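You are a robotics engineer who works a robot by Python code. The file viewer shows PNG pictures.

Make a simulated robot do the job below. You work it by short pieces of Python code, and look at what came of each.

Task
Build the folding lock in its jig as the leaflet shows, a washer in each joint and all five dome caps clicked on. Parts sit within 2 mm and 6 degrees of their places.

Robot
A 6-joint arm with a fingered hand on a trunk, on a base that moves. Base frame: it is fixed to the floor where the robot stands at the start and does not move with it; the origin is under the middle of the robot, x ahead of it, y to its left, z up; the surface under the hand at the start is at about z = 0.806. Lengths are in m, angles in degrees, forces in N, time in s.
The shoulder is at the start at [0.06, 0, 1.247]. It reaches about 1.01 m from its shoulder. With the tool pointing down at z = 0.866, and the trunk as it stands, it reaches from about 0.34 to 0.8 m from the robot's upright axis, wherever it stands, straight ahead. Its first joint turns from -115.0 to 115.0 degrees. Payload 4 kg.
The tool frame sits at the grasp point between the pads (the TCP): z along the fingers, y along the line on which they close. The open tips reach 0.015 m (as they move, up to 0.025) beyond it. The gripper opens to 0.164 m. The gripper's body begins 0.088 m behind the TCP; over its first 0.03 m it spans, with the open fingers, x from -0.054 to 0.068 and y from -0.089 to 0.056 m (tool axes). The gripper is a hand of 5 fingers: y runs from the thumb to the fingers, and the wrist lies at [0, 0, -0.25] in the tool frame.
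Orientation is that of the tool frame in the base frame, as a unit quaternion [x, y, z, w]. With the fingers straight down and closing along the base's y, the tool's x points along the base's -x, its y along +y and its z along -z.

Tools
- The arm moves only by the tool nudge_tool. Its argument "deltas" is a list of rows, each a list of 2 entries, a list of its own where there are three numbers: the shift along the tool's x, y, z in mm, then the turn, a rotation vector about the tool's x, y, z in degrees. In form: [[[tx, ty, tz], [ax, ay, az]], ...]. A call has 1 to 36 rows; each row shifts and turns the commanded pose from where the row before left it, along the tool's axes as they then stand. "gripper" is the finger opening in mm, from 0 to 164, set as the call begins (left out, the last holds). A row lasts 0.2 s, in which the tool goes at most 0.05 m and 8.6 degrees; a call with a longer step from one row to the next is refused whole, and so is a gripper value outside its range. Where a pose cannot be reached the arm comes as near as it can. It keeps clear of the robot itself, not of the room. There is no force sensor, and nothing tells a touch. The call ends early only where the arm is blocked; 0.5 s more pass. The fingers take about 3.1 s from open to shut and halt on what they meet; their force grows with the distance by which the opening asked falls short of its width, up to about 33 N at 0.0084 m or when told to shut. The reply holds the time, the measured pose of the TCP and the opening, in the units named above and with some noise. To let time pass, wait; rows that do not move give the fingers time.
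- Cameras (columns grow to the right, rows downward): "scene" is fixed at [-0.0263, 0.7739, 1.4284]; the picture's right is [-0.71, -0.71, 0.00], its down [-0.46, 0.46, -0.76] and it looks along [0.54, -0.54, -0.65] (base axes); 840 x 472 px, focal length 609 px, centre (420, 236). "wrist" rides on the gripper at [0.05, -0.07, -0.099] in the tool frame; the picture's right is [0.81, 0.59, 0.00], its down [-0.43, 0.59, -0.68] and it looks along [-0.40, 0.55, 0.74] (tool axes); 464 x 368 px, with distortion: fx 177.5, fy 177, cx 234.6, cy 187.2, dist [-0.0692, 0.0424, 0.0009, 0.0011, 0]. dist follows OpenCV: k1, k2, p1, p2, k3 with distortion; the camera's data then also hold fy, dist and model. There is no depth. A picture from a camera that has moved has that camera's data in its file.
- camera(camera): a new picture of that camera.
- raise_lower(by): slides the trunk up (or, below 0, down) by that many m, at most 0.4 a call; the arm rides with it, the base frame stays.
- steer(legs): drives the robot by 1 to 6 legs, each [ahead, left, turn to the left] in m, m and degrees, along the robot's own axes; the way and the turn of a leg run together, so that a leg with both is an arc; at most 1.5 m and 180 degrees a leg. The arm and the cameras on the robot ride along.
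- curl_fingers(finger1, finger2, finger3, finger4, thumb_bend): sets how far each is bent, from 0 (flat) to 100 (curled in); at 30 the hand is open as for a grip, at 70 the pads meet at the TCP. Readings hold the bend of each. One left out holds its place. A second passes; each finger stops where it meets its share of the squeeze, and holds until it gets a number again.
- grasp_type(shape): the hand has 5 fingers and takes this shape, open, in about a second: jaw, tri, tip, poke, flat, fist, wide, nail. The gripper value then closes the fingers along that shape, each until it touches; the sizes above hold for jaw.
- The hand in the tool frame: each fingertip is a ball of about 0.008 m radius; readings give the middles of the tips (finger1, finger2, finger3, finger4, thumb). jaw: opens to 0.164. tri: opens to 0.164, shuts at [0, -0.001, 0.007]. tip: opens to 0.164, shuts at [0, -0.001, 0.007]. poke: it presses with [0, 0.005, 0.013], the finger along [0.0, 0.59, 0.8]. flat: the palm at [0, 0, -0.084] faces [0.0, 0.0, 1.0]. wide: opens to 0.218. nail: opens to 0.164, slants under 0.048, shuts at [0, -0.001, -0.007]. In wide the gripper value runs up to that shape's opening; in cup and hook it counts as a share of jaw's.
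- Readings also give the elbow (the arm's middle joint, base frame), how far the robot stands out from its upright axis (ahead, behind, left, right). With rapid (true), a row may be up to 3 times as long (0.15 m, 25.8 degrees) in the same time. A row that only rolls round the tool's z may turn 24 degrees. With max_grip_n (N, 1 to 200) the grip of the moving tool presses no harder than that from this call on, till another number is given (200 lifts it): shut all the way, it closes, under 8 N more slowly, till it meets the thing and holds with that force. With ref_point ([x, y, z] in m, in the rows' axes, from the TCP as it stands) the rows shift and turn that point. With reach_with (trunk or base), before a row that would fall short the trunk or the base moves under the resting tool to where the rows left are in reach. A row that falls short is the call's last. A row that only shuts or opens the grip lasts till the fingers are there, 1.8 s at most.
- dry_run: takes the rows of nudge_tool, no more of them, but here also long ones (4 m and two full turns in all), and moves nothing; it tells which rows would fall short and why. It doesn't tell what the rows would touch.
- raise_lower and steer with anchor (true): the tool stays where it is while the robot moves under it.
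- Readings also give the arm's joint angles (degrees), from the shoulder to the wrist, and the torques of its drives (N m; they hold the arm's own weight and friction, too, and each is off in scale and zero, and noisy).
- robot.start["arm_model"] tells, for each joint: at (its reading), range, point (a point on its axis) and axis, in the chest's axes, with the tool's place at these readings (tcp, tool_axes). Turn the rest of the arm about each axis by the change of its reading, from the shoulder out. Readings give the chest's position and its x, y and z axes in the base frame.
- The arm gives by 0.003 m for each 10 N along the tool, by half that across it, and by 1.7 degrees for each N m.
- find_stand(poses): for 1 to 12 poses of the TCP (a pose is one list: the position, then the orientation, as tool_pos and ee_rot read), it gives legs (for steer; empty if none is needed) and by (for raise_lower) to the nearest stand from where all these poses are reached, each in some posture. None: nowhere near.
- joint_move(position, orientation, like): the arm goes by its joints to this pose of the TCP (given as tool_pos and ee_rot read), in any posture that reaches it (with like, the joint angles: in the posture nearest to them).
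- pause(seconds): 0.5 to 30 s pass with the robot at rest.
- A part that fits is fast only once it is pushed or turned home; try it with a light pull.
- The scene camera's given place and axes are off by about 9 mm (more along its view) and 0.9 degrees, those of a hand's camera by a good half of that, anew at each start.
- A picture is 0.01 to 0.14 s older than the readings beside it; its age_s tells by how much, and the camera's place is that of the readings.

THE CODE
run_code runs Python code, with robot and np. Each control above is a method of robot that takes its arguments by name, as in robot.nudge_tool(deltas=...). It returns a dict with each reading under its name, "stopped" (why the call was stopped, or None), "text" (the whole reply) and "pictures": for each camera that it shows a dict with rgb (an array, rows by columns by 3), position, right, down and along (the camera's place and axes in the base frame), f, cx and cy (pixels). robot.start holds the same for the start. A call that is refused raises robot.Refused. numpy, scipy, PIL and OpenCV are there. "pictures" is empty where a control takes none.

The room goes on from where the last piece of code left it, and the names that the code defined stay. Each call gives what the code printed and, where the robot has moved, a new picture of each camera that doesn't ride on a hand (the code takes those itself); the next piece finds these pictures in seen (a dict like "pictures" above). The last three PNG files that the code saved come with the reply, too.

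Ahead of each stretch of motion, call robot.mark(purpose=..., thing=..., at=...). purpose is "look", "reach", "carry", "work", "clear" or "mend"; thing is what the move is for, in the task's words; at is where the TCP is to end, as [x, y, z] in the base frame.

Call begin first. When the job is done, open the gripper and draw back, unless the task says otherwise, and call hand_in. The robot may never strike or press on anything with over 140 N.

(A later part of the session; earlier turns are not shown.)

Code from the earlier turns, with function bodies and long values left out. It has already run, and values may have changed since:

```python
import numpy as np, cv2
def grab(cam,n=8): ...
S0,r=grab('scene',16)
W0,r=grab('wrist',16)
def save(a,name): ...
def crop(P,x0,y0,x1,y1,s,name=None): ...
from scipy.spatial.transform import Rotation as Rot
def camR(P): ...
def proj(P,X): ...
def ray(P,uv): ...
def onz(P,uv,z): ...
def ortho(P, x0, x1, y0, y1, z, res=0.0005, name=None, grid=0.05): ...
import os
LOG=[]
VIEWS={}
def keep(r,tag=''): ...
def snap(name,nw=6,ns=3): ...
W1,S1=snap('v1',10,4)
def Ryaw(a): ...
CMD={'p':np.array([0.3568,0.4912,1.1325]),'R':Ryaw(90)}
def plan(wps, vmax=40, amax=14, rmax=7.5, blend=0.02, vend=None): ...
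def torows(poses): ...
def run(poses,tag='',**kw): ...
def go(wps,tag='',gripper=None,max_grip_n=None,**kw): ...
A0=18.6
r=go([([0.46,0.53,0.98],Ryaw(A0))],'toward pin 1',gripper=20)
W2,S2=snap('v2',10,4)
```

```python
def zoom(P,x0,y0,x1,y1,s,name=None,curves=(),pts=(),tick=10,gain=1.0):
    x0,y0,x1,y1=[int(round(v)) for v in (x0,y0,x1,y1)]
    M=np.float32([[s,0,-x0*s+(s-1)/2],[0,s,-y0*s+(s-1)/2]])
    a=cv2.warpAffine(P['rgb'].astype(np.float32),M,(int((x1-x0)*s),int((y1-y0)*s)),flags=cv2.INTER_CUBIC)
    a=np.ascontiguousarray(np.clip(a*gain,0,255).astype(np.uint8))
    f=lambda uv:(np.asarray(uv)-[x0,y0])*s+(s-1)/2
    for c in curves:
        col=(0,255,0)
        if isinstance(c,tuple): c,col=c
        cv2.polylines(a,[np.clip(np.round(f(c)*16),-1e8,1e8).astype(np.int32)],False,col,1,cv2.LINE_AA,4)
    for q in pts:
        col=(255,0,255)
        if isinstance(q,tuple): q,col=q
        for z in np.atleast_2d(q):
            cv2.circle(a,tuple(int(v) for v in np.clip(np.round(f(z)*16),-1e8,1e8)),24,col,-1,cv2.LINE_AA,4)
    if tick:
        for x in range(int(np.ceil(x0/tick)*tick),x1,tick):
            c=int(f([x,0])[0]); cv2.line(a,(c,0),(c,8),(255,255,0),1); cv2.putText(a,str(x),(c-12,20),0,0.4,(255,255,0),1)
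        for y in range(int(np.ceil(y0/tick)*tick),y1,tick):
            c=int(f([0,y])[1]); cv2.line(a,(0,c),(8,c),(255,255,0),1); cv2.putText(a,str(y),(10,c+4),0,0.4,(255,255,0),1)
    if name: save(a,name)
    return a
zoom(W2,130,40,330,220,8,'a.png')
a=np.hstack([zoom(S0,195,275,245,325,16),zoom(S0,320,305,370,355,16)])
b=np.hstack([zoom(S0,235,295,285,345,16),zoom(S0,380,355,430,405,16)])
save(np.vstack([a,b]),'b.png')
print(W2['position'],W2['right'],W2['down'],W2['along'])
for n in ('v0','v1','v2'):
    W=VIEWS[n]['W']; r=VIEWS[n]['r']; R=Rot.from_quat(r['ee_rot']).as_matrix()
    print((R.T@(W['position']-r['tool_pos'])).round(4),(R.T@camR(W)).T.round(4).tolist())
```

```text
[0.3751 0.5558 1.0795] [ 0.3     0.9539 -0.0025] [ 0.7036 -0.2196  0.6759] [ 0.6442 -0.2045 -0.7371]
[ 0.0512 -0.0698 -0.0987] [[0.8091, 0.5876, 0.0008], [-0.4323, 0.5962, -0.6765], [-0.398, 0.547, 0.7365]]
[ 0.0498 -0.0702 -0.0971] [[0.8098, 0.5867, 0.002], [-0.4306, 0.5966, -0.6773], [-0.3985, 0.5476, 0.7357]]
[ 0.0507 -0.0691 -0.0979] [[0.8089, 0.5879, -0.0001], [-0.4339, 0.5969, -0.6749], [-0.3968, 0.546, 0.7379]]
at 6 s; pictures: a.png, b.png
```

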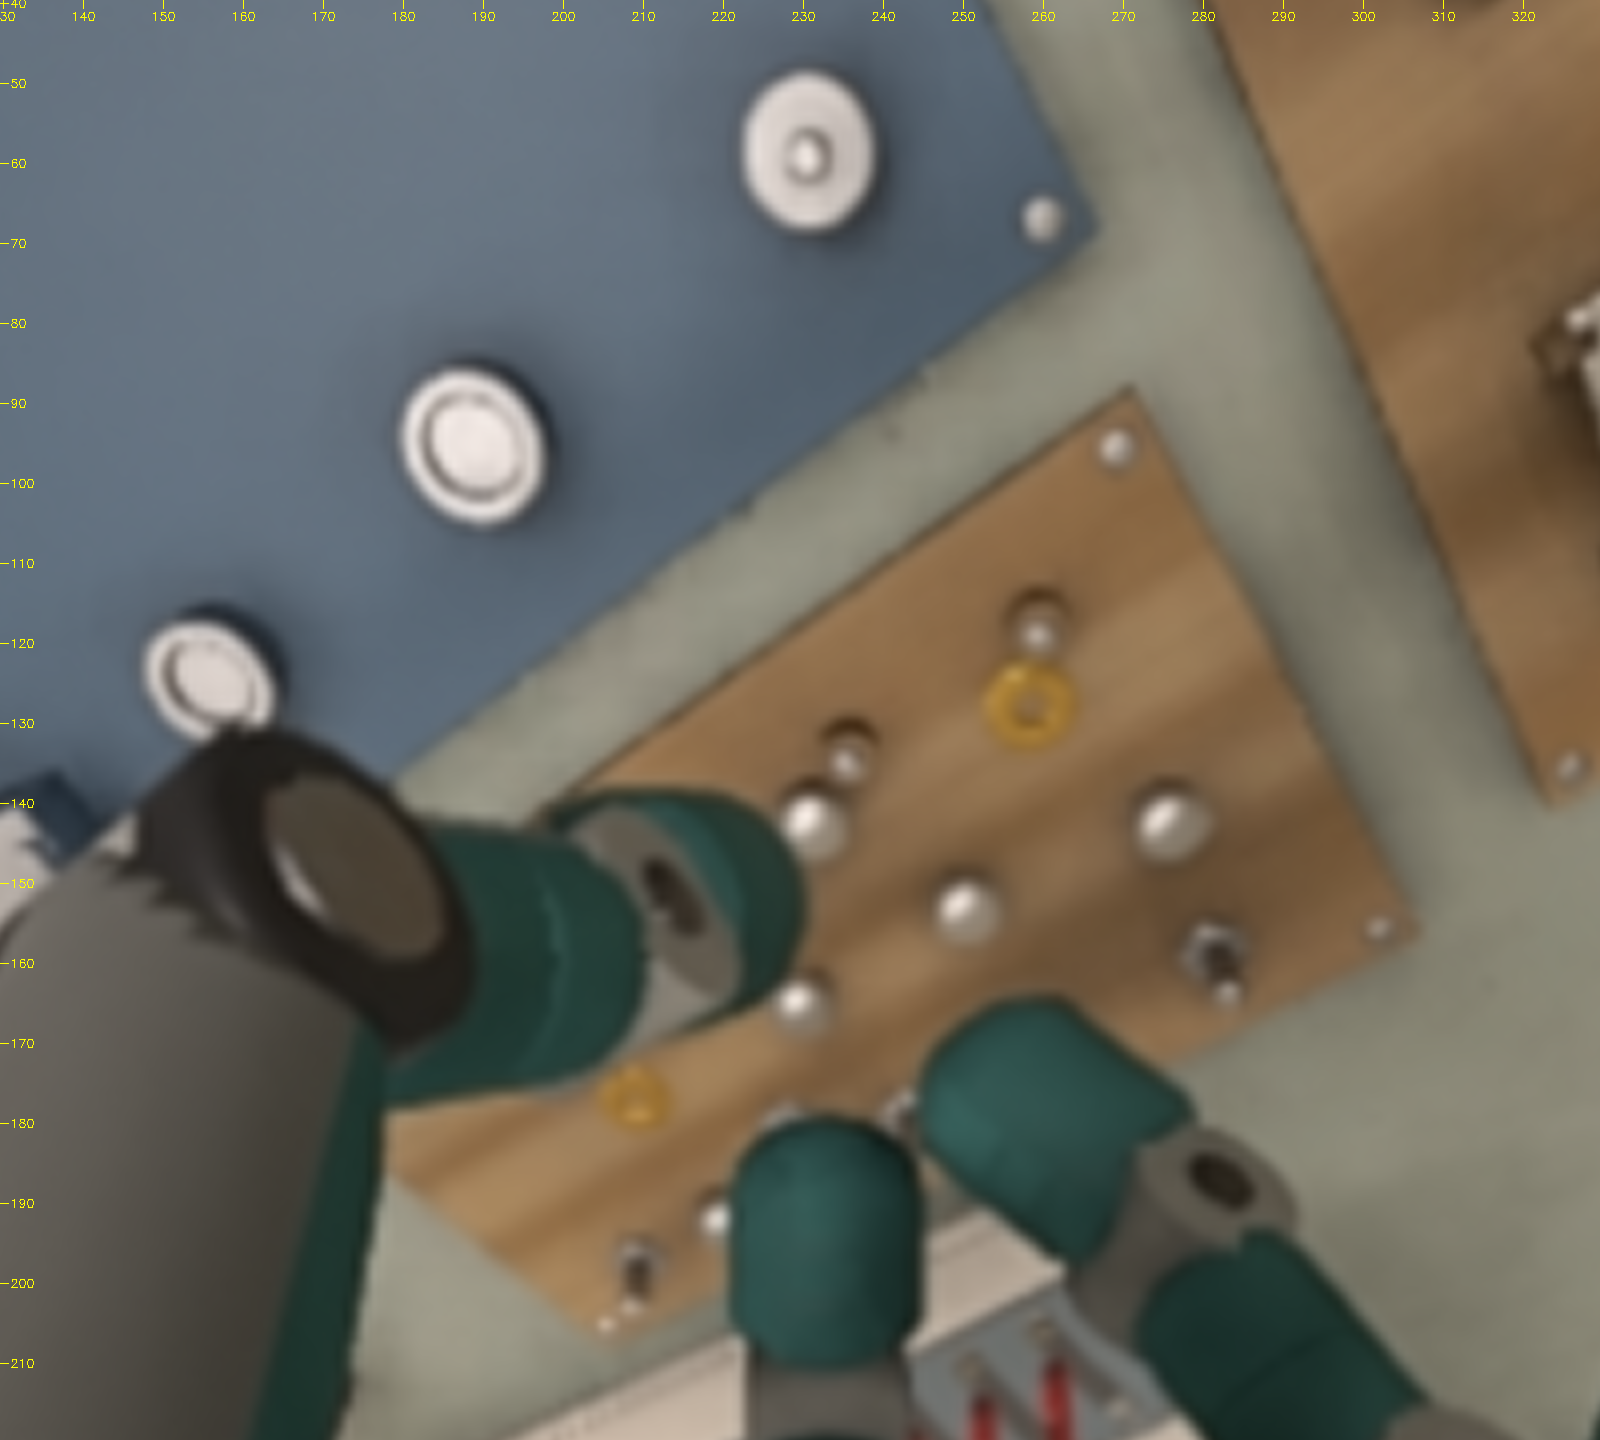

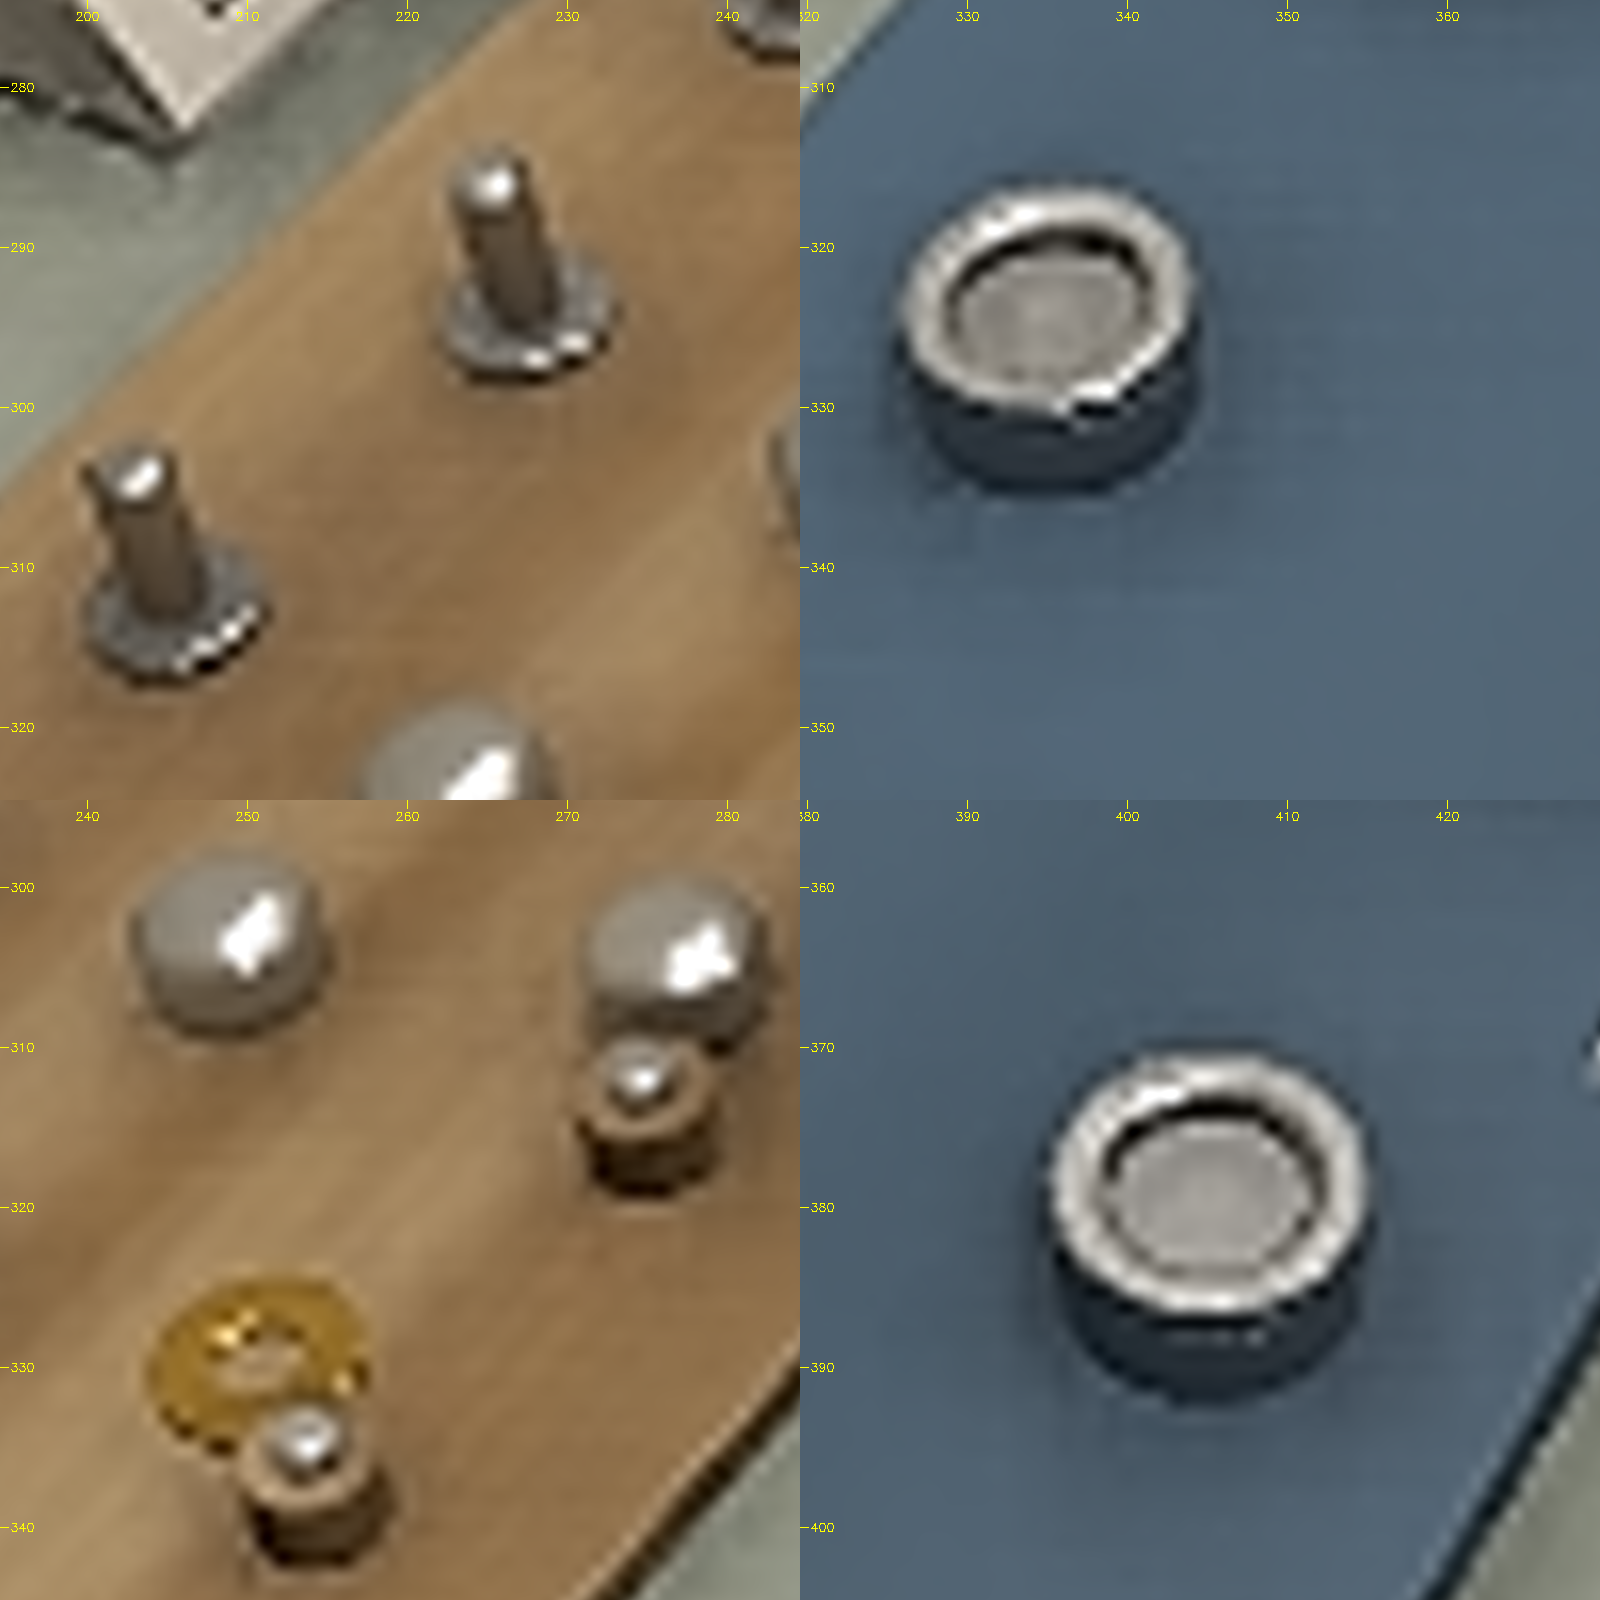

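```python
from scipy.optimize import least_squares
from scipy.ndimage import map_coordinates, gaussian_filter
c3=lambda X,Y:((X+.5)/3-.5,(Y+.5)/3-.5)
OBS={'S':dict(bFL=(178.3,325.8),bNL=(252.4,359.6),bNR=(349.6,249.3),bFR=(283.1,226.1),jFL=(272.9,373.4),jNL=(396.1,430.1),jNR=(484.4,283.3),jFR=(378.9,246.9),
 post=(303.9,362.6),F1=(335.2,322.9),F2=(363.1,288.4),N1=(405.1,378.3),N2=(431.2,337.2),N3=(454.1,300.9),rFL=(388.9,235.8),rNL=(492.4,270.3),rNR=(545.6,181.8)),
 'v0':{k:c3(*v) for k,v in dict(jNR=(763,92),jFR=(618,330),jFL=(856,494),N3=(815,198),N2=(888,268),N1=(952,328),F2=(740,374),F1=(806,422),post=(863,464),bNR=(620,383),bFR=(555,485),rNL=(721,49),rFL=(583,305)).items()},
 'v1':{k:c3(*v) for k,v in dict(N2=(665,57),N1=(762,150),F2=(520,222),F1=(613,286),post=(694,343),jNL=(851,184),jFL=(698,386),bNL=(667,414),bFL=(598,509)).items()},
 'v2':{k:c3(*v) for k,v in dict(N3=(155,177),F2=(468,373),F1=(567,286),post=(693,177),jFL=(781,201),jNR=(53,222),bNL=(808,288),bFL=(907,467),bFR=(617,616),rNL=(36,268)).items()}}
WR0=np.array([[0.8090,0.5878,0],[-0.4325,0.5965,-0.676],[-0.3977,0.547,0.7367]]).T
u_,s_,vt_=np.linalg.svd(WR0); WR0=u_@vt_; WP0=np.array([0.05,-0.0695,-0.0985])
def mkcam(P,pos,R):
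    Q=dict(P); Q['position']=np.array(pos); Q['right'],Q['down'],Q['along']=R[:,0],R[:,1],R[:,2]; return Q
def rv(v): return Rot.from_rotvec(v).as_matrix()
def readpose(name):
    V=VIEWS[name]; r=V['r']; W=V['W']
    R1=Rot.from_quat(r['ee_rot']).as_matrix(); R2=camR(W)@WR0.T
    R=Rot.from_matrix([R1,R2]).mean().as_matrix()
    p=(np.array(r['tool_pos'])+W['position']-R@WP0)/2
    return p,R
names=list(OBS['S']); vs=['v0','v1','v2']
X0=np.array([onz(S0,OBS['S'][n],0.812 if n[0] in 'bjr' else 0.822)[0] for n in names])
def unpack(x):
    S=mkcam(S0,S0['position']+x[0:3],rv(x[3:6])@camR(S0)); wp=WP0+x[6:9]; wR=rv(x[9:12])@WR0
    C={'S':S}
    for i,v in enumerate(vs):
        p,R=readpose(v); e=x[12+6*i:18+6*i]; p=p+e[:3]; R=rv(e[3:])@R
        C[v]=mkcam(VIEWS[v]['W'],p+R@wp,R@wR)
    return C,X0+x[30:].reshape(-1,3)
def res(x):
    C,X=unpack(x); o=[]
    for v,ob in OBS.items():
        for n,uv in ob.items(): o+=list((proj(C[v],X[names.index(n)])[0]-uv)/0.25)
    o+=list(x[0:3]/0.007)+list(x[3:6]/0.012)+list(x[6:9]/0.004)+list(x[9:12]/0.007)
    for i in range(3): o+=list(x[12+6*i:15+6*i]/0.0007)+list(x[15+6*i:18+6*i]/0.002)
    for g in (['bFL','bNL','bNR','bFR','rFL','rNL','rNR'],['jFL','jNL','jNR','jFR'],['F1','F2','N1','N2','N3']):
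        z=np.array([X[names.index(n),2] for n in g]); o+=list((z-z.mean())/0.0002)
    return np.array(o)
sol=least_squares(res,np.zeros(30+3*len(names)),x_scale=0.001); x=sol.x
C,X=unpack(x); print(sol.cost,(x[:12]*1000).round(1)); print((x[12:30]*1000).round(1))
sd=np.sqrt(np.diag(np.linalg.inv(sol.jac.T@sol.jac))); print((sd[:12]*1000).round(1),(sd[30:36]*1000).round(1))
PT=dict(zip(names,X))
d=PT['jFL']-PT['jFR']+PT['jNL']-PT['jNR']; th=np.arctan2(-d[0],d[1]); print(np.degrees(th))
U=np.array([np.cos(th),np.sin(th),0]); V_=np.array([-np.sin(th),np.cos(th),0])
for n in names: print(n,PT[n].round(4),'uv',round(PT[n]@U*1000,1),round(PT[n]@V_*1000,1))
for v in vs: print(v,readpose(v)[0].round(4))
```

```text
18.21022998725256 [-8.9 -3.2  2.7  5.  -1.1  1.3 -2.5  4.   0.9  0.1  1.9  2.4]
[-0.1  0.   0.  -0.3  0.7  1.4  0.1  0.  -0.1  0.6 -0.2 -2.2  0.1 -0.
  0.1 -0.3  0.3  0.6]
[3.2 3.1 3.9 2.2 2.3 4.3 1.5 1.4 3.5 2.5 2.9 4.3] [1.5 1.4 4.1 1.2 1.3 4.1]
18.069208117505404
bFL [0.5827 0.6189 0.802 ] uv 745.9 407.7
bNL [0.4634 0.5797 0.8019] uv 620.4 407.4
bNR [0.5362 0.3561 0.802 ] uv 620.2 172.3
bFR [0.6555 0.3954 0.802 ] uv 745.8 172.6
jFL [0.4245 0.5746 0.8043] uv 581.7 414.6
jNL [0.2576 0.5202 0.8043] uv 406.3 414.7
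jNR [0.3402 0.2674 0.8043] uv 406.4 148.7
jFR [0.5067 0.322  0.8043] uv 581.6 149.0
post [0.4035 0.5409 0.8142] uv 551.4 389.1
F1 [0.4255 0.4726 0.8153] uv 551.1 317.3
F2 [0.4475 0.4045 0.8153] uv 550.9 245.8
N1 [0.296  0.4685 0.8153] uv 426.7 353.6
N2 [0.3185 0.4001 0.8153] uv 426.9 281.5
N3 [0.3404 0.3323 0.8153] uv 426.7 210.3
rFL [0.5166 0.292  0.802 ] uv 581.7 117.3
rNL [0.3503 0.2372 0.802 ] uv 406.6 116.8
rNR [ 0.4276 -0.001   0.802 ] uv 406.2 -133.6
v0 [0.4161 0.312  1.1328]
v1 [0.3565 0.4902 1.1323]
v2 [0.4568 0.5299 0.9814]
at 6 s; pictures: none, as the robot has not moved
```

```python
def circ(c,r,n=48,R=None):
    a=np.linspace(0,2*np.pi,n+1); q=np.stack([r*np.cos(a),r*np.sin(a),0*a],1)
    if R is not None: q=q@R.T
    return np.asarray(c)+q
def sph(P,c,r,n=48):
    d=c-P['position']; L=np.linalg.norm(d); d=d/L
    e1=np.cross(d,[0.1,0.2,1]); e1/=np.linalg.norm(e1); e2=np.cross(d,e1)
    return circ(c-d*r*r/L,r*np.sqrt(1-r*r/L/L),n,np.stack([e1,e2,d],1))
def tipcurves(P,p,R,tips,r=0.008):
    o=[]
    for t in tips:
        c=p+R@np.array(t); o.append(proj(P,sph(P,c,r))); o.append((proj(P,circ(c-R[:,2]*0.012,r,R=R)),(255,0,255)))
    return o
p,R=readpose('v2'); tips=VIEWS['v2']['r']['fingertips']
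a=zoom(C['v2'],180,125,300,225,9,curves=tipcurves(C['v2'],p,R,[tips[i] for i in (1,2,4)]))
Sx=dict(C['S'],rgb=VIEWS['v2']['S']['rgb'])
b=zoom(Sx,200,160,360,330,5.3,curves=tipcurves(Sx,p,R,tips)); h=min(a.shape[0],b.shape[0])
save(np.hstack([a[:h],b[:h]]),'a.png')
p,R=readpose('v1'); tips=VIEWS['v1']['r']['fingertips']
Sx=dict(C['S'],rgb=VIEWS['v1']['S']['rgb'])
zoom(Sx,210,120,450,240,7,'b.png',curves=tipcurves(Sx,p,R,tips))
zoom(C['v1'],60,0,410,270,4,'c.png',curves=tipcurves(C['v1'],p,R,tips))
```

```text
at 6 s; pictures: a.png, b.png, c.png
```

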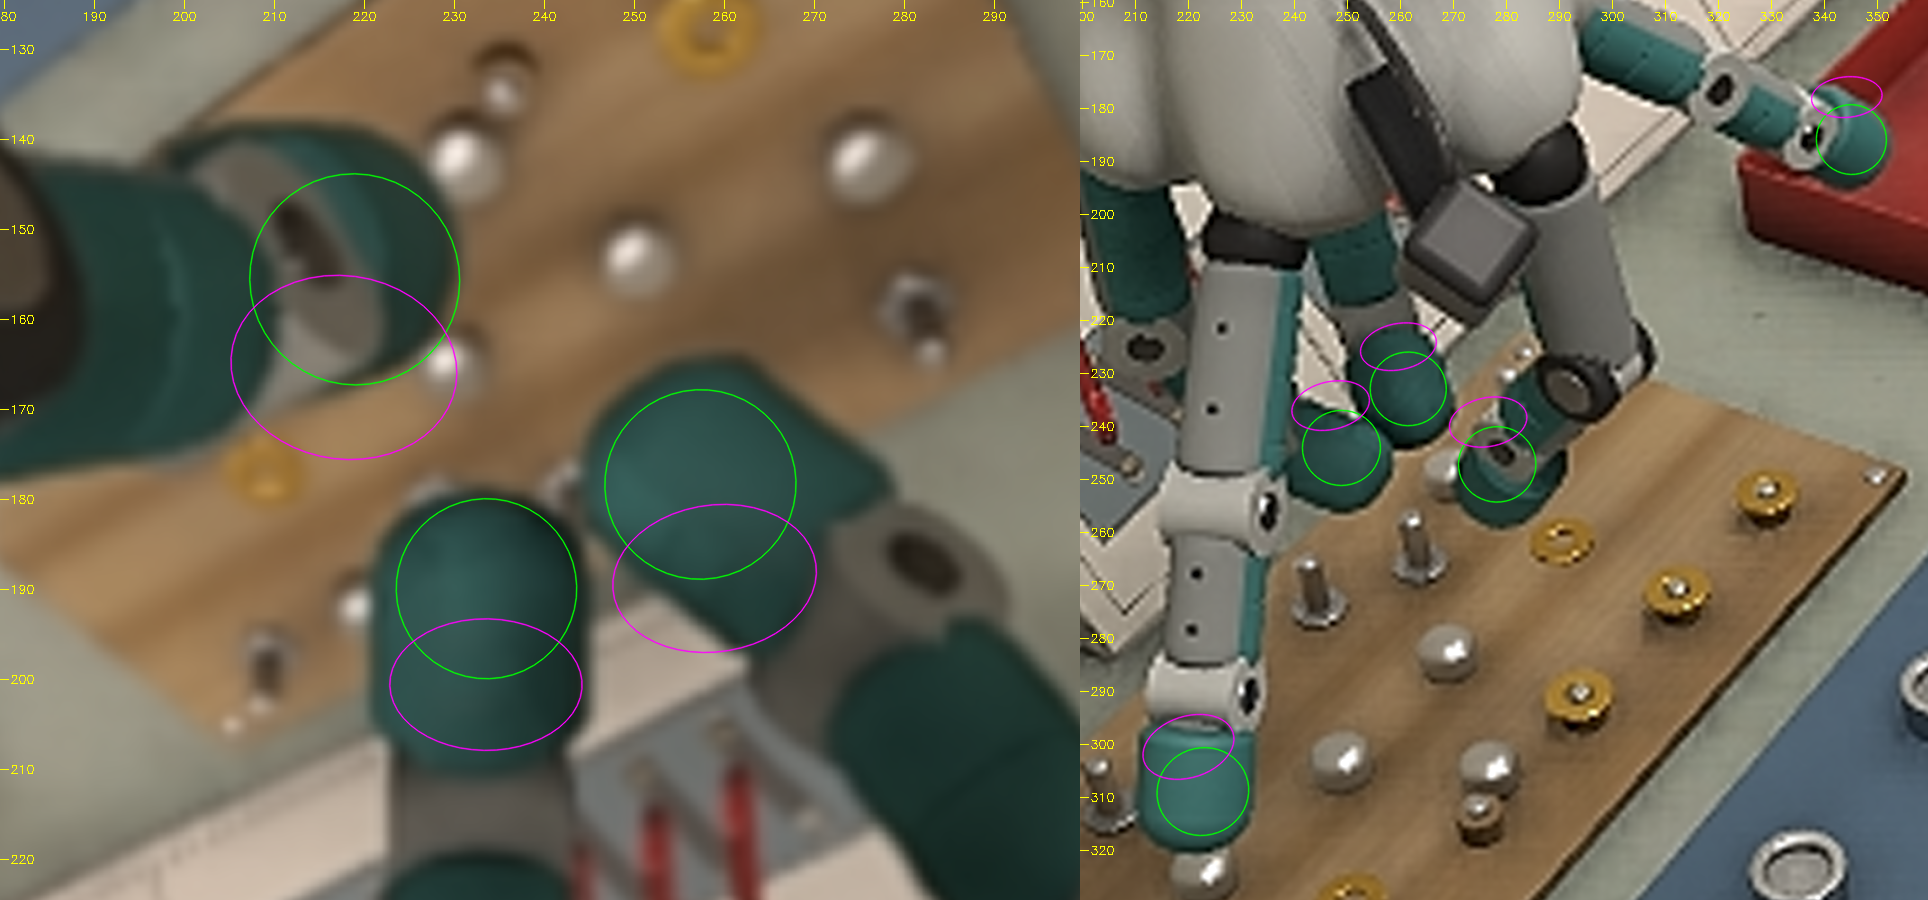

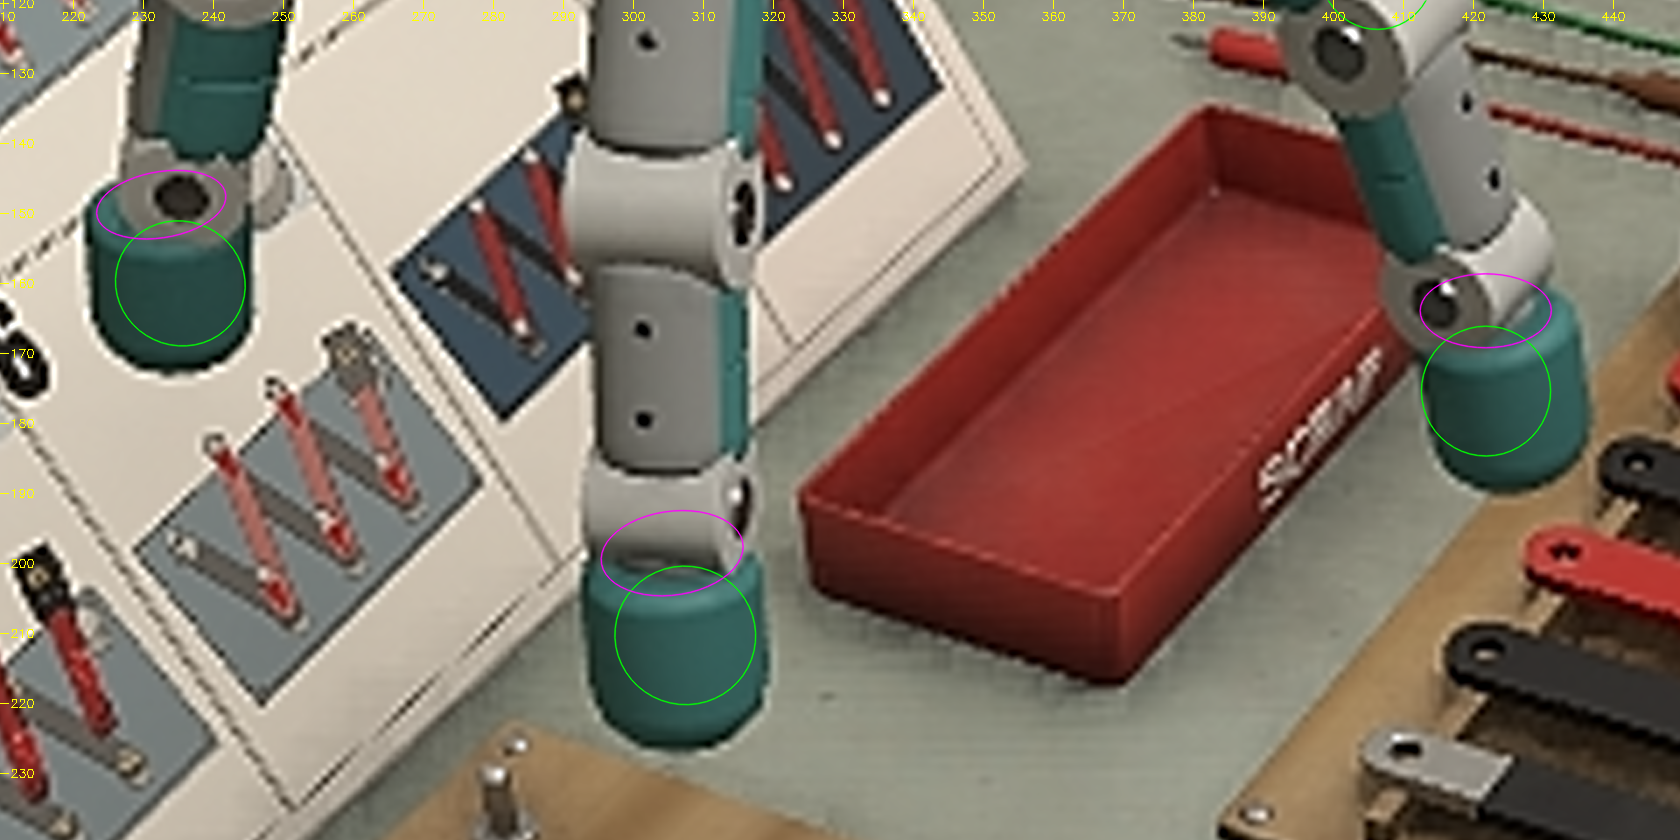

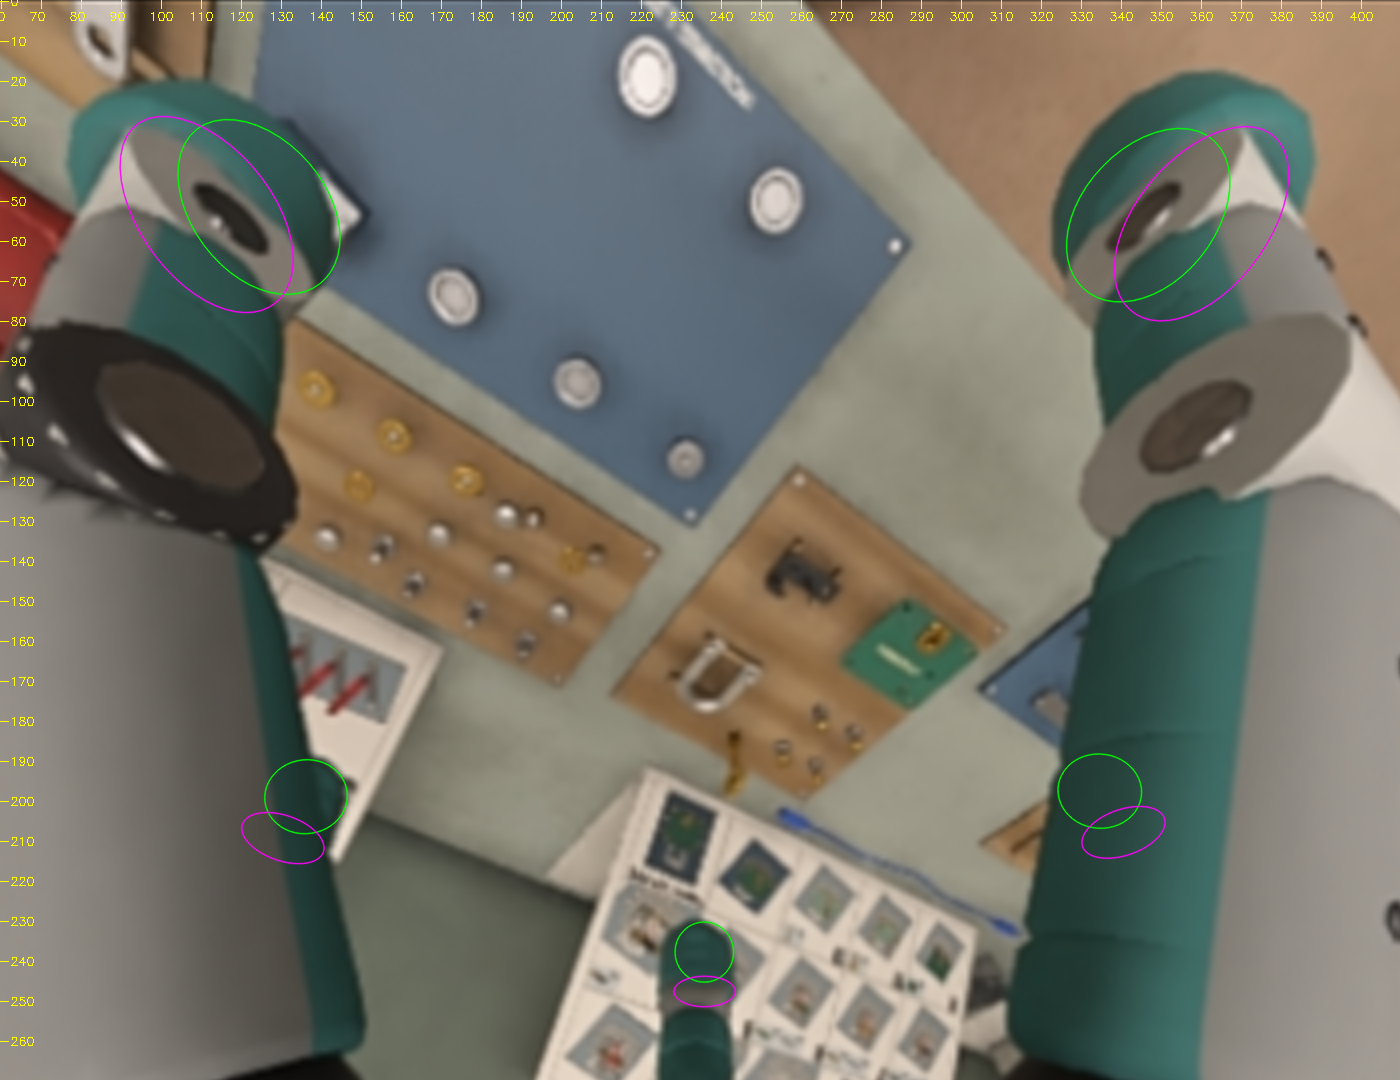

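```python
from scipy.spatial import ConvexHull
LUM=np.array([1,1,1])/3.
def samp(img,uv):
    uv=np.asarray(uv,np.float32); sh=uv.shape[:-1]; u=uv.reshape(-1,2)
    return np.stack([map_coordinates(img[...,c],[u[:,1],u[:,0]],order=1,mode='nearest') for c in range(3)],-1).reshape(sh+(3,))
_UP={}
def upimg(P):
    k=id(P['rgb'])
    if k not in _UP:
        if len(_UP)>24: _UP.clear()
        _UP[k]=(P['rgb'],cv2.resize(P['rgb'].astype(np.float32),None,fx=3,fy=3,interpolation=cv2.INTER_CUBIC))
    return _UP[k][1]
def normals(c):
    t=np.gradient(c,axis=0); t/=np.linalg.norm(t,axis=1,keepdims=True)+1e-12
    return np.stack([t[:,1],-t[:,0]],1)
def findedges(P,c,n,rng=2.0,ch=None,thr=4):
    # ch: colour vector that falls along n (signed), or None: any
    s=np.arange(-rng-0.6,rng+0.61,0.1); up=upimg(P); t=np.stack([-n[:,1],n[:,0]],1)
    pr=0
    for o in(-0.5,0,0.5): pr=pr+samp(up,((c+t*o)[:,None]+s[None,:,None]*n[:,None]+0.5)*3-0.5)/3
    g=(pr[:,12:]-pr[:,:-12])/1.2; s=s[6:-6]
    m=np.linalg.norm(g,axis=2)/1.732 if ch is None else -(g@np.asarray(ch,float))
    pk=np.zeros_like(m,bool); pk[:,1:-1]=(m[:,1:-1]>=m[:,:-2])&(m[:,1:-1]>m[:,2:])
    sc=np.where(pk,m*np.exp(-0.5*(s/rng)**2),-1e9); j=np.clip(sc.argmax(1),1,len(s)-2); i=np.arange(len(c))
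    a,b,d=m[i,j-1],m[i,j],m[i,j+1]; off=s[j]+0.1*np.clip(0.5*(a-d)/(a-2*b+d-1e-9),-1,1)
    h,w=P['rgb'].shape[:2]
    ok=(sc.max(1)>0)&(b>thr)&(c[:,0]>2)&(c[:,0]<w-3)&(c[:,1]>2)&(c[:,1]<h-3)
    return c+off[:,None]*n,ok,b
class Fit:
    def __init__(s): s.v={}; s.pri={}; s.terms=[]; s.extra=[]
    def add(s,k,val,sig=None,mean=None):
        s.v[k]=np.atleast_1d(np.array(val,float)); s.pri[k]=(s.v[k].copy() if mean is None else np.atleast_1d(np.array(mean,float)),np.broadcast_to(1.0 if sig is None else sig,s.v[k].shape).astype(float))
    def term(s,cam,fn,ch=None,mask=None,sig=0.25,thr=4,name='',inside=None,bias=None): s.terms.append(dict(cam=cam,fn=fn,ch=ch,mask=mask,sig=sig,thr=thr,name=name,inside=inside,bias=bias))
    def match(s,rng):
        C=s.cams(s.v)
        for t in s.terms:
            P=C[t['cam']]; X=t['fn'](s.v,P); c=proj(P,X); n=normals(c)
            ins=c.mean(0) if t['inside'] is None else proj(P,t['inside'](s.v))[0]
            if np.sum((c-ins)*n)<0:n=-n
            e,ok,b=findedges(P,c,n,rng,t['ch'],t['thr']); ok&=((X-P['position'])@camR(P)[:,2])>0.02
            if t['mask'] is not None: ok&=t['mask'](s.v,P,X,c,n)
            step=np.linalg.norm(np.gradient(c,axis=0),axis=1)
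            t.update(e=e,ok=ok,n=n,w=np.sqrt(np.clip(step/1.5,0,1)))
    def resid(s,v,split=False):
        C=s.cams(v); o=[]
        for t in s.terms:
            if not t['ok'].any(): o.append(np.zeros(0)); continue
            P=C[t['cam']]; c=proj(P,t['fn'](v,P)[t['ok']]); r=np.sum((c-t['e'][t['ok']])*t['n'][t['ok']],1)
            if t['bias']: r=r+v[t['bias']][0]
            if split: o.append(r)
            else:
                z=r/t['sig']; o.append(t['w'][t['ok']]*np.sign(z)*np.sqrt(4*np.log1p(z*z/4)))
        if split: return o
        for k in v: o.append((v[k]-s.pri[k][0])/s.pri[k][1])
        for f in s.extra: o.append(np.ravel(f(v,C)))
        return np.concatenate(o)
    def solve(s,rngs=(3,2,1.3,1.0),nfev=6):
        ks=list(s.v); ix=np.cumsum([0]+[len(s.v[k]) for k in ks]); un=lambda x:{k:x[ix[i]:ix[i+1]] for i,k in enumerate(ks)}
        for rng in rngs:
            s.match(rng); x0=np.concatenate([s.v[k] for k in ks])
            so=least_squares(lambda x:s.resid(un(x0+x*1e-3)),np.zeros_like(x0),max_nfev=nfev,diff_step=None,method='trf',x_scale='jac')
            s.v=un(x0+so.x*1e-3)
        s.sd=un(np.sqrt(np.diag(np.linalg.pinv(so.jac.T@so.jac)))*1e-3); s.cost=so.cost; return s
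    def show(s,cam,box,sc,name=None,gain=1.0,more=()):
        P=s.cams(s.v)[cam]; cs=[];ps=[]
        for t in s.terms:
            if t['cam']==cam:
                X=t['fn'](s.v,P)
                if (((X-P['position'])@camR(P)[:,2])>0.02).all(): cs.append(proj(P,X))
                if 'e' in t and t['ok'].any(): ps.append(t['e'][t['ok']])
        return zoom(P,*box,sc,name,curves=cs+list(more),pts=ps,gain=gain)
    def report(s):
        for t,r in zip(s.terms,s.resid(s.v,True)):
            if len(r): print(t['cam'],t['name'],len(r),'mean %.2f rms %.2f'%(r.mean(),np.sqrt((r**2).mean())),end=' | ')
        print()
# fingertip: rounded cylinder
FANG=np.radians([-18,54,126,198,270])
def tipshape(P,p,R,i,r,z,al,rho,e,h=0.012,n=40):
    # ball-end centre at radial r, depth z; slant al (tip inward); outline by support function
    er=R@np.array([np.cos(FANG[i]),np.sin(FANG[i]),0]); ez=R[:,2]
    ax=ez*np.cos(al)-er*np.sin(al); c=p+er*r+ez*z
    d=c-P['position']; L=np.linalg.norm(d); d=d/L
    e1=ax-d*(ax@d); e1/=np.linalg.norm(e1); e2=np.cross(d,e1)
    def sup(N):
        Nr=N-np.outer(N@ax,ax); Nr/=np.linalg.norm(Nr,axis=1,keepdims=True)+1e-12
        return c+Nr*(rho-e)+N*e
    a=np.radians(np.linspace(-88,88,n)); N0=np.outer(np.cos(a),e1)+np.outer(np.sin(a),e2); N=N0
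    for k in range(3):
        Q=sup(N); w=Q-P['position']; w/=np.linalg.norm(w,axis=1,keepdims=True); N=N0-w*np.sum(N0*w,1,keepdims=True); N/=np.linalg.norm(N,axis=1,keepdims=True)
    Q=sup(N); ts=np.linspace(0,h,8)[1:]
    return np.vstack([Q[0]-np.outer(ts[::-1],ax),Q,Q[-1]-np.outer(ts,ax)])
def teal(c): return (c[...,1]>1.22*c[...,0])&(c[...,1]>0.9*c[...,2])
def tipmask(v,P,X,c,n):
    up=upimg(P); f=lambda o:samp(up,(c+n*o+0.5)*3-0.5)
    return teal(f(-2.5))&~teal(f(2.5))&(f(2.5).mean(1)>f(-2.5).mean(1)+10)
def bench(v,q):
    q=np.atleast_2d(q); t=v['th'][0]; c,s=np.cos(t),np.sin(t)
    return np.stack([q[:,0]*c-q[:,1]*s+v['o'][0],q[:,0]*s+q[:,1]*c+v['o'][1],q[:,2]+v['o'][2]],1)
def line(a,b,n): return np.linspace(a,b,n)
F=Fit()
F.add('sp',x[0:3],0.007,[0,0,0]);F.add('sr',x[3:6],0.012,[0,0,0]);F.add('wp',x[6:9],0.004,[0,0,0]);F.add('wr',x[9:12],0.007,[0,0,0])
for i,n in enumerate(vs): F.add(n,x[12+6*i:18+6*i],[6e-4]*3+[2e-3]*3,[0]*6)
O=(PT['jFL']+PT['jNL']+PT['jNR']+PT['jFR'])/4
F.add('o',O-[0,0,0.0005]);F.add('th',th)
SN=['post','N1','F1','N2','F2','N3']
for n in SN: F.add(n,[(PT[n]-O)@U,(PT[n]-O)@V_])
F.add('zs',0.0115);F.add('zp',0.0105);F.add('rs',0.012);F.add('rp',0.0105);F.add('jig',[0.0937,0.139]);F.add('bS',0,0.5);F.add('bW',0,0.5)
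def toolpose(v,n):
    p,R=RP[n]; return p+v[n][:3],rv(v[n][3:])@R
RP={n:readpose(n) for n in vs}
SR0=camR(S0)
def cams(v):
    S=mkcam(S0,S0['position']+v['sp'],rv(v['sr'])@SR0); C={'S':S}; wp=WP0+v['wp']; wR=rv(v['wr'])@WR0
    for n in vs:
        p,R=toolpose(v,n); C[n]=mkcam(VIEWS[n]['W'],p+R@wp,R@wR); C['S'+n]=dict(S,rgb=VIEWS[n]['S']['rgb'])
    return C
F.cams=cams
def notfinger(v,P,X,c,n):
    up=upimg(P); f=lambda o:samp(up,(c+n*o+0.5)*3-0.5)
    return ~teal(f(2))&~teal(f(-2))
def blue(c): return (c[...,2]>c[...,0]*1.08)&(c[...,2]>c[...,1])
def jigmask(v,P,X,c,n):
    up=upimg(P); f=lambda o:samp(up,(c+n*o+0.5)*3-0.5)
    o=f(4); return blue(f(-2.5))&~teal(o)&(o[:,1]>o[:,2]*1.05)&(o[:,1]>o[:,0]*0.93)&(o.mean(1)>70)
for cam in ['S']+vs:
    for n in SN:
        if cam!='S' and n not in OBS[cam] and not(cam=='v2' and n=='N2'): continue
        F.term(cam,(lambda n:lambda v,P:circ(bench(v,[*v[n],v['zp' if n=='post' else 'zs'][0]])[0],v['rp' if n=='post' else 'rs'][0],40))(n),ch=LUM,name=n,bias='bS' if cam=='S' else 'bW',thr=8)
    for k,(a,b) in enumerate([((1,.95),(1,-.95)),((-1,.95),(-1,-.95)),((.93,1),(-.93,1)),((.93,-1),(-.93,-1))]):
        fn=(lambda a,b:lambda v,P:bench(v,line([*(v['jig']*a),0],[*(v['jig']*b),0],40)))(a,b)
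        mid=fn(F.v,None).mean(0); out=mid-O; P=cams(F.v)[cam]; cs=(P['position']-mid)@out/np.linalg.norm(out)/np.linalg.norm(P['position']-mid)
        if cs<0.02: F.term(cam,fn,ch=[-1,-.5,0.3],mask=jigmask,name='edge%d'%k,inside=lambda v:v['o'],sig=0.35)
        elif cs>0.3: F.term(cam,fn,ch=LUM,mask=jigmask,name='edgeN%d'%k,inside=lambda v:v['o'],sig=0.6)
F.solve(); F.report()
for k in F.v: print(k,(F.v[k]*1000).round(2),(F.sd[k]*1000).round(2))
F.show('v2',(0,0,290,170),5,'a.png'); F.show('S',(260,235,500,445),5,'b.png')
```

```text
S post 41 mean -0.09 rms 0.15 | S N1 41 mean -0.02 rms 0.23 | S F1 41 mean 0.04 rms 0.24 | S N2 41 mean 0.06 rms 0.21 | S F2 41 mean 0.08 rms 0.25 | S N3 41 mean 0.04 rms 0.16 | S edge0 40 mean 0.07 rms 0.10 | S edgeN2 40 mean 0.17 rms 0.19 | S edge3 31 mean -0.10 rms 0.20 | v0 post 35 mean 0.37 rms 0.48 | v0 N1 41 mean 0.02 rms 0.13 | v0 F1 41 mean -0.02 rms 0.18 | v0 N2 41 mean -0.04 rms 0.12 | v0 F2 41 mean 0.02 rms 0.19 | v0 N3 41 mean 0.00 rms 0.08 | v0 edge0 39 mean 0.01 rms 0.07 | v0 edge1 23 mean -0.04 rms 0.14 | v0 edge2 34 mean 0.00 rms 0.12 | v1 post 41 mean 0.03 rms 0.13 | v1 N1 41 mean 0.01 rms 0.08 | v1 F1 41 mean -0.06 rms 0.09 | v1 N2 41 mean -0.05 rms 0.11 | v1 F2 41 mean 0.05 rms 0.15 | v1 edge0 33 mean 0.01 rms 0.10 | v1 edge1 14 mean -0.12 rms 0.19 | v1 edge2 38 mean -0.01 rms 0.16 | v1 edge3 6 mean 0.21 rms 0.27 | v2 post 41 mean 0.03 rms 0.10 | v2 F1 41 mean -0.05 rms 0.09 | v2 N2 25 mean -0.03 rms 0.13 | v2 F2 38 mean 0.01 rms 0.26 | v2 N3 41 mean 0.10 rms 0.19 | v2 edge0 25 mean -0.17 rms 0.30 | v2 edge1 15 mean 0.06 rms 0.15 | v2 edge2 15 mean -0.11 rms 0.16 | v2 edge3 28 mean 0.05 rms 0.15 | 
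sp [-9.   -3.7   3.14] [2.57 2.65 3.63]
sr [ 5.22 -1.6   1.36] [1.17 1.19 4.  ]
wp [-1.82  4.35  2.26] [1.1  1.08 3.49]
wr [1.   0.28 3.67] [1.67 1.72 4.02]
v0 [-0.46 -0.06 -0.7   0.66  0.24  1.46] [0.55 0.55 0.47 1.56 1.63 1.26]
v1 [-0.31  0.16  0.4  -0.06 -0.29 -1.73] [0.54 0.54 0.44 1.63 1.66 1.27]
v2 [ 0.3   0.26 -0.06 -4.92  1.1  -1.5 ] [0.59 0.59 0.51 1.61 1.73 1.24]
o [382.37 421.01 804.2 ] [0.88 0.95 3.84]
th [316.01] [4.]
post [ 57.21 107.51] [0.23 0.4 ]
N1 [-67.32  71.99] [0.27 0.28]
F1 [57.11 35.75] [0.22 0.18]
N2 [-67.41   0.08] [0.26 0.14]
F2 [ 57.01 -36.02] [0.21 0.2 ]
N3 [-67.46 -71.68] [0.26 0.29]
zs [12.02] [0.17]
zp [11.74] [0.24]
rs [11.49] [0.07]
rp [9.42] [0.07]
jig [ 94.8  139.68] [0.35 0.5 ]
bS [184.08] [43.28]
bW [261.29] [38.87]
at 6 s; pictures: a.png, b.png
```

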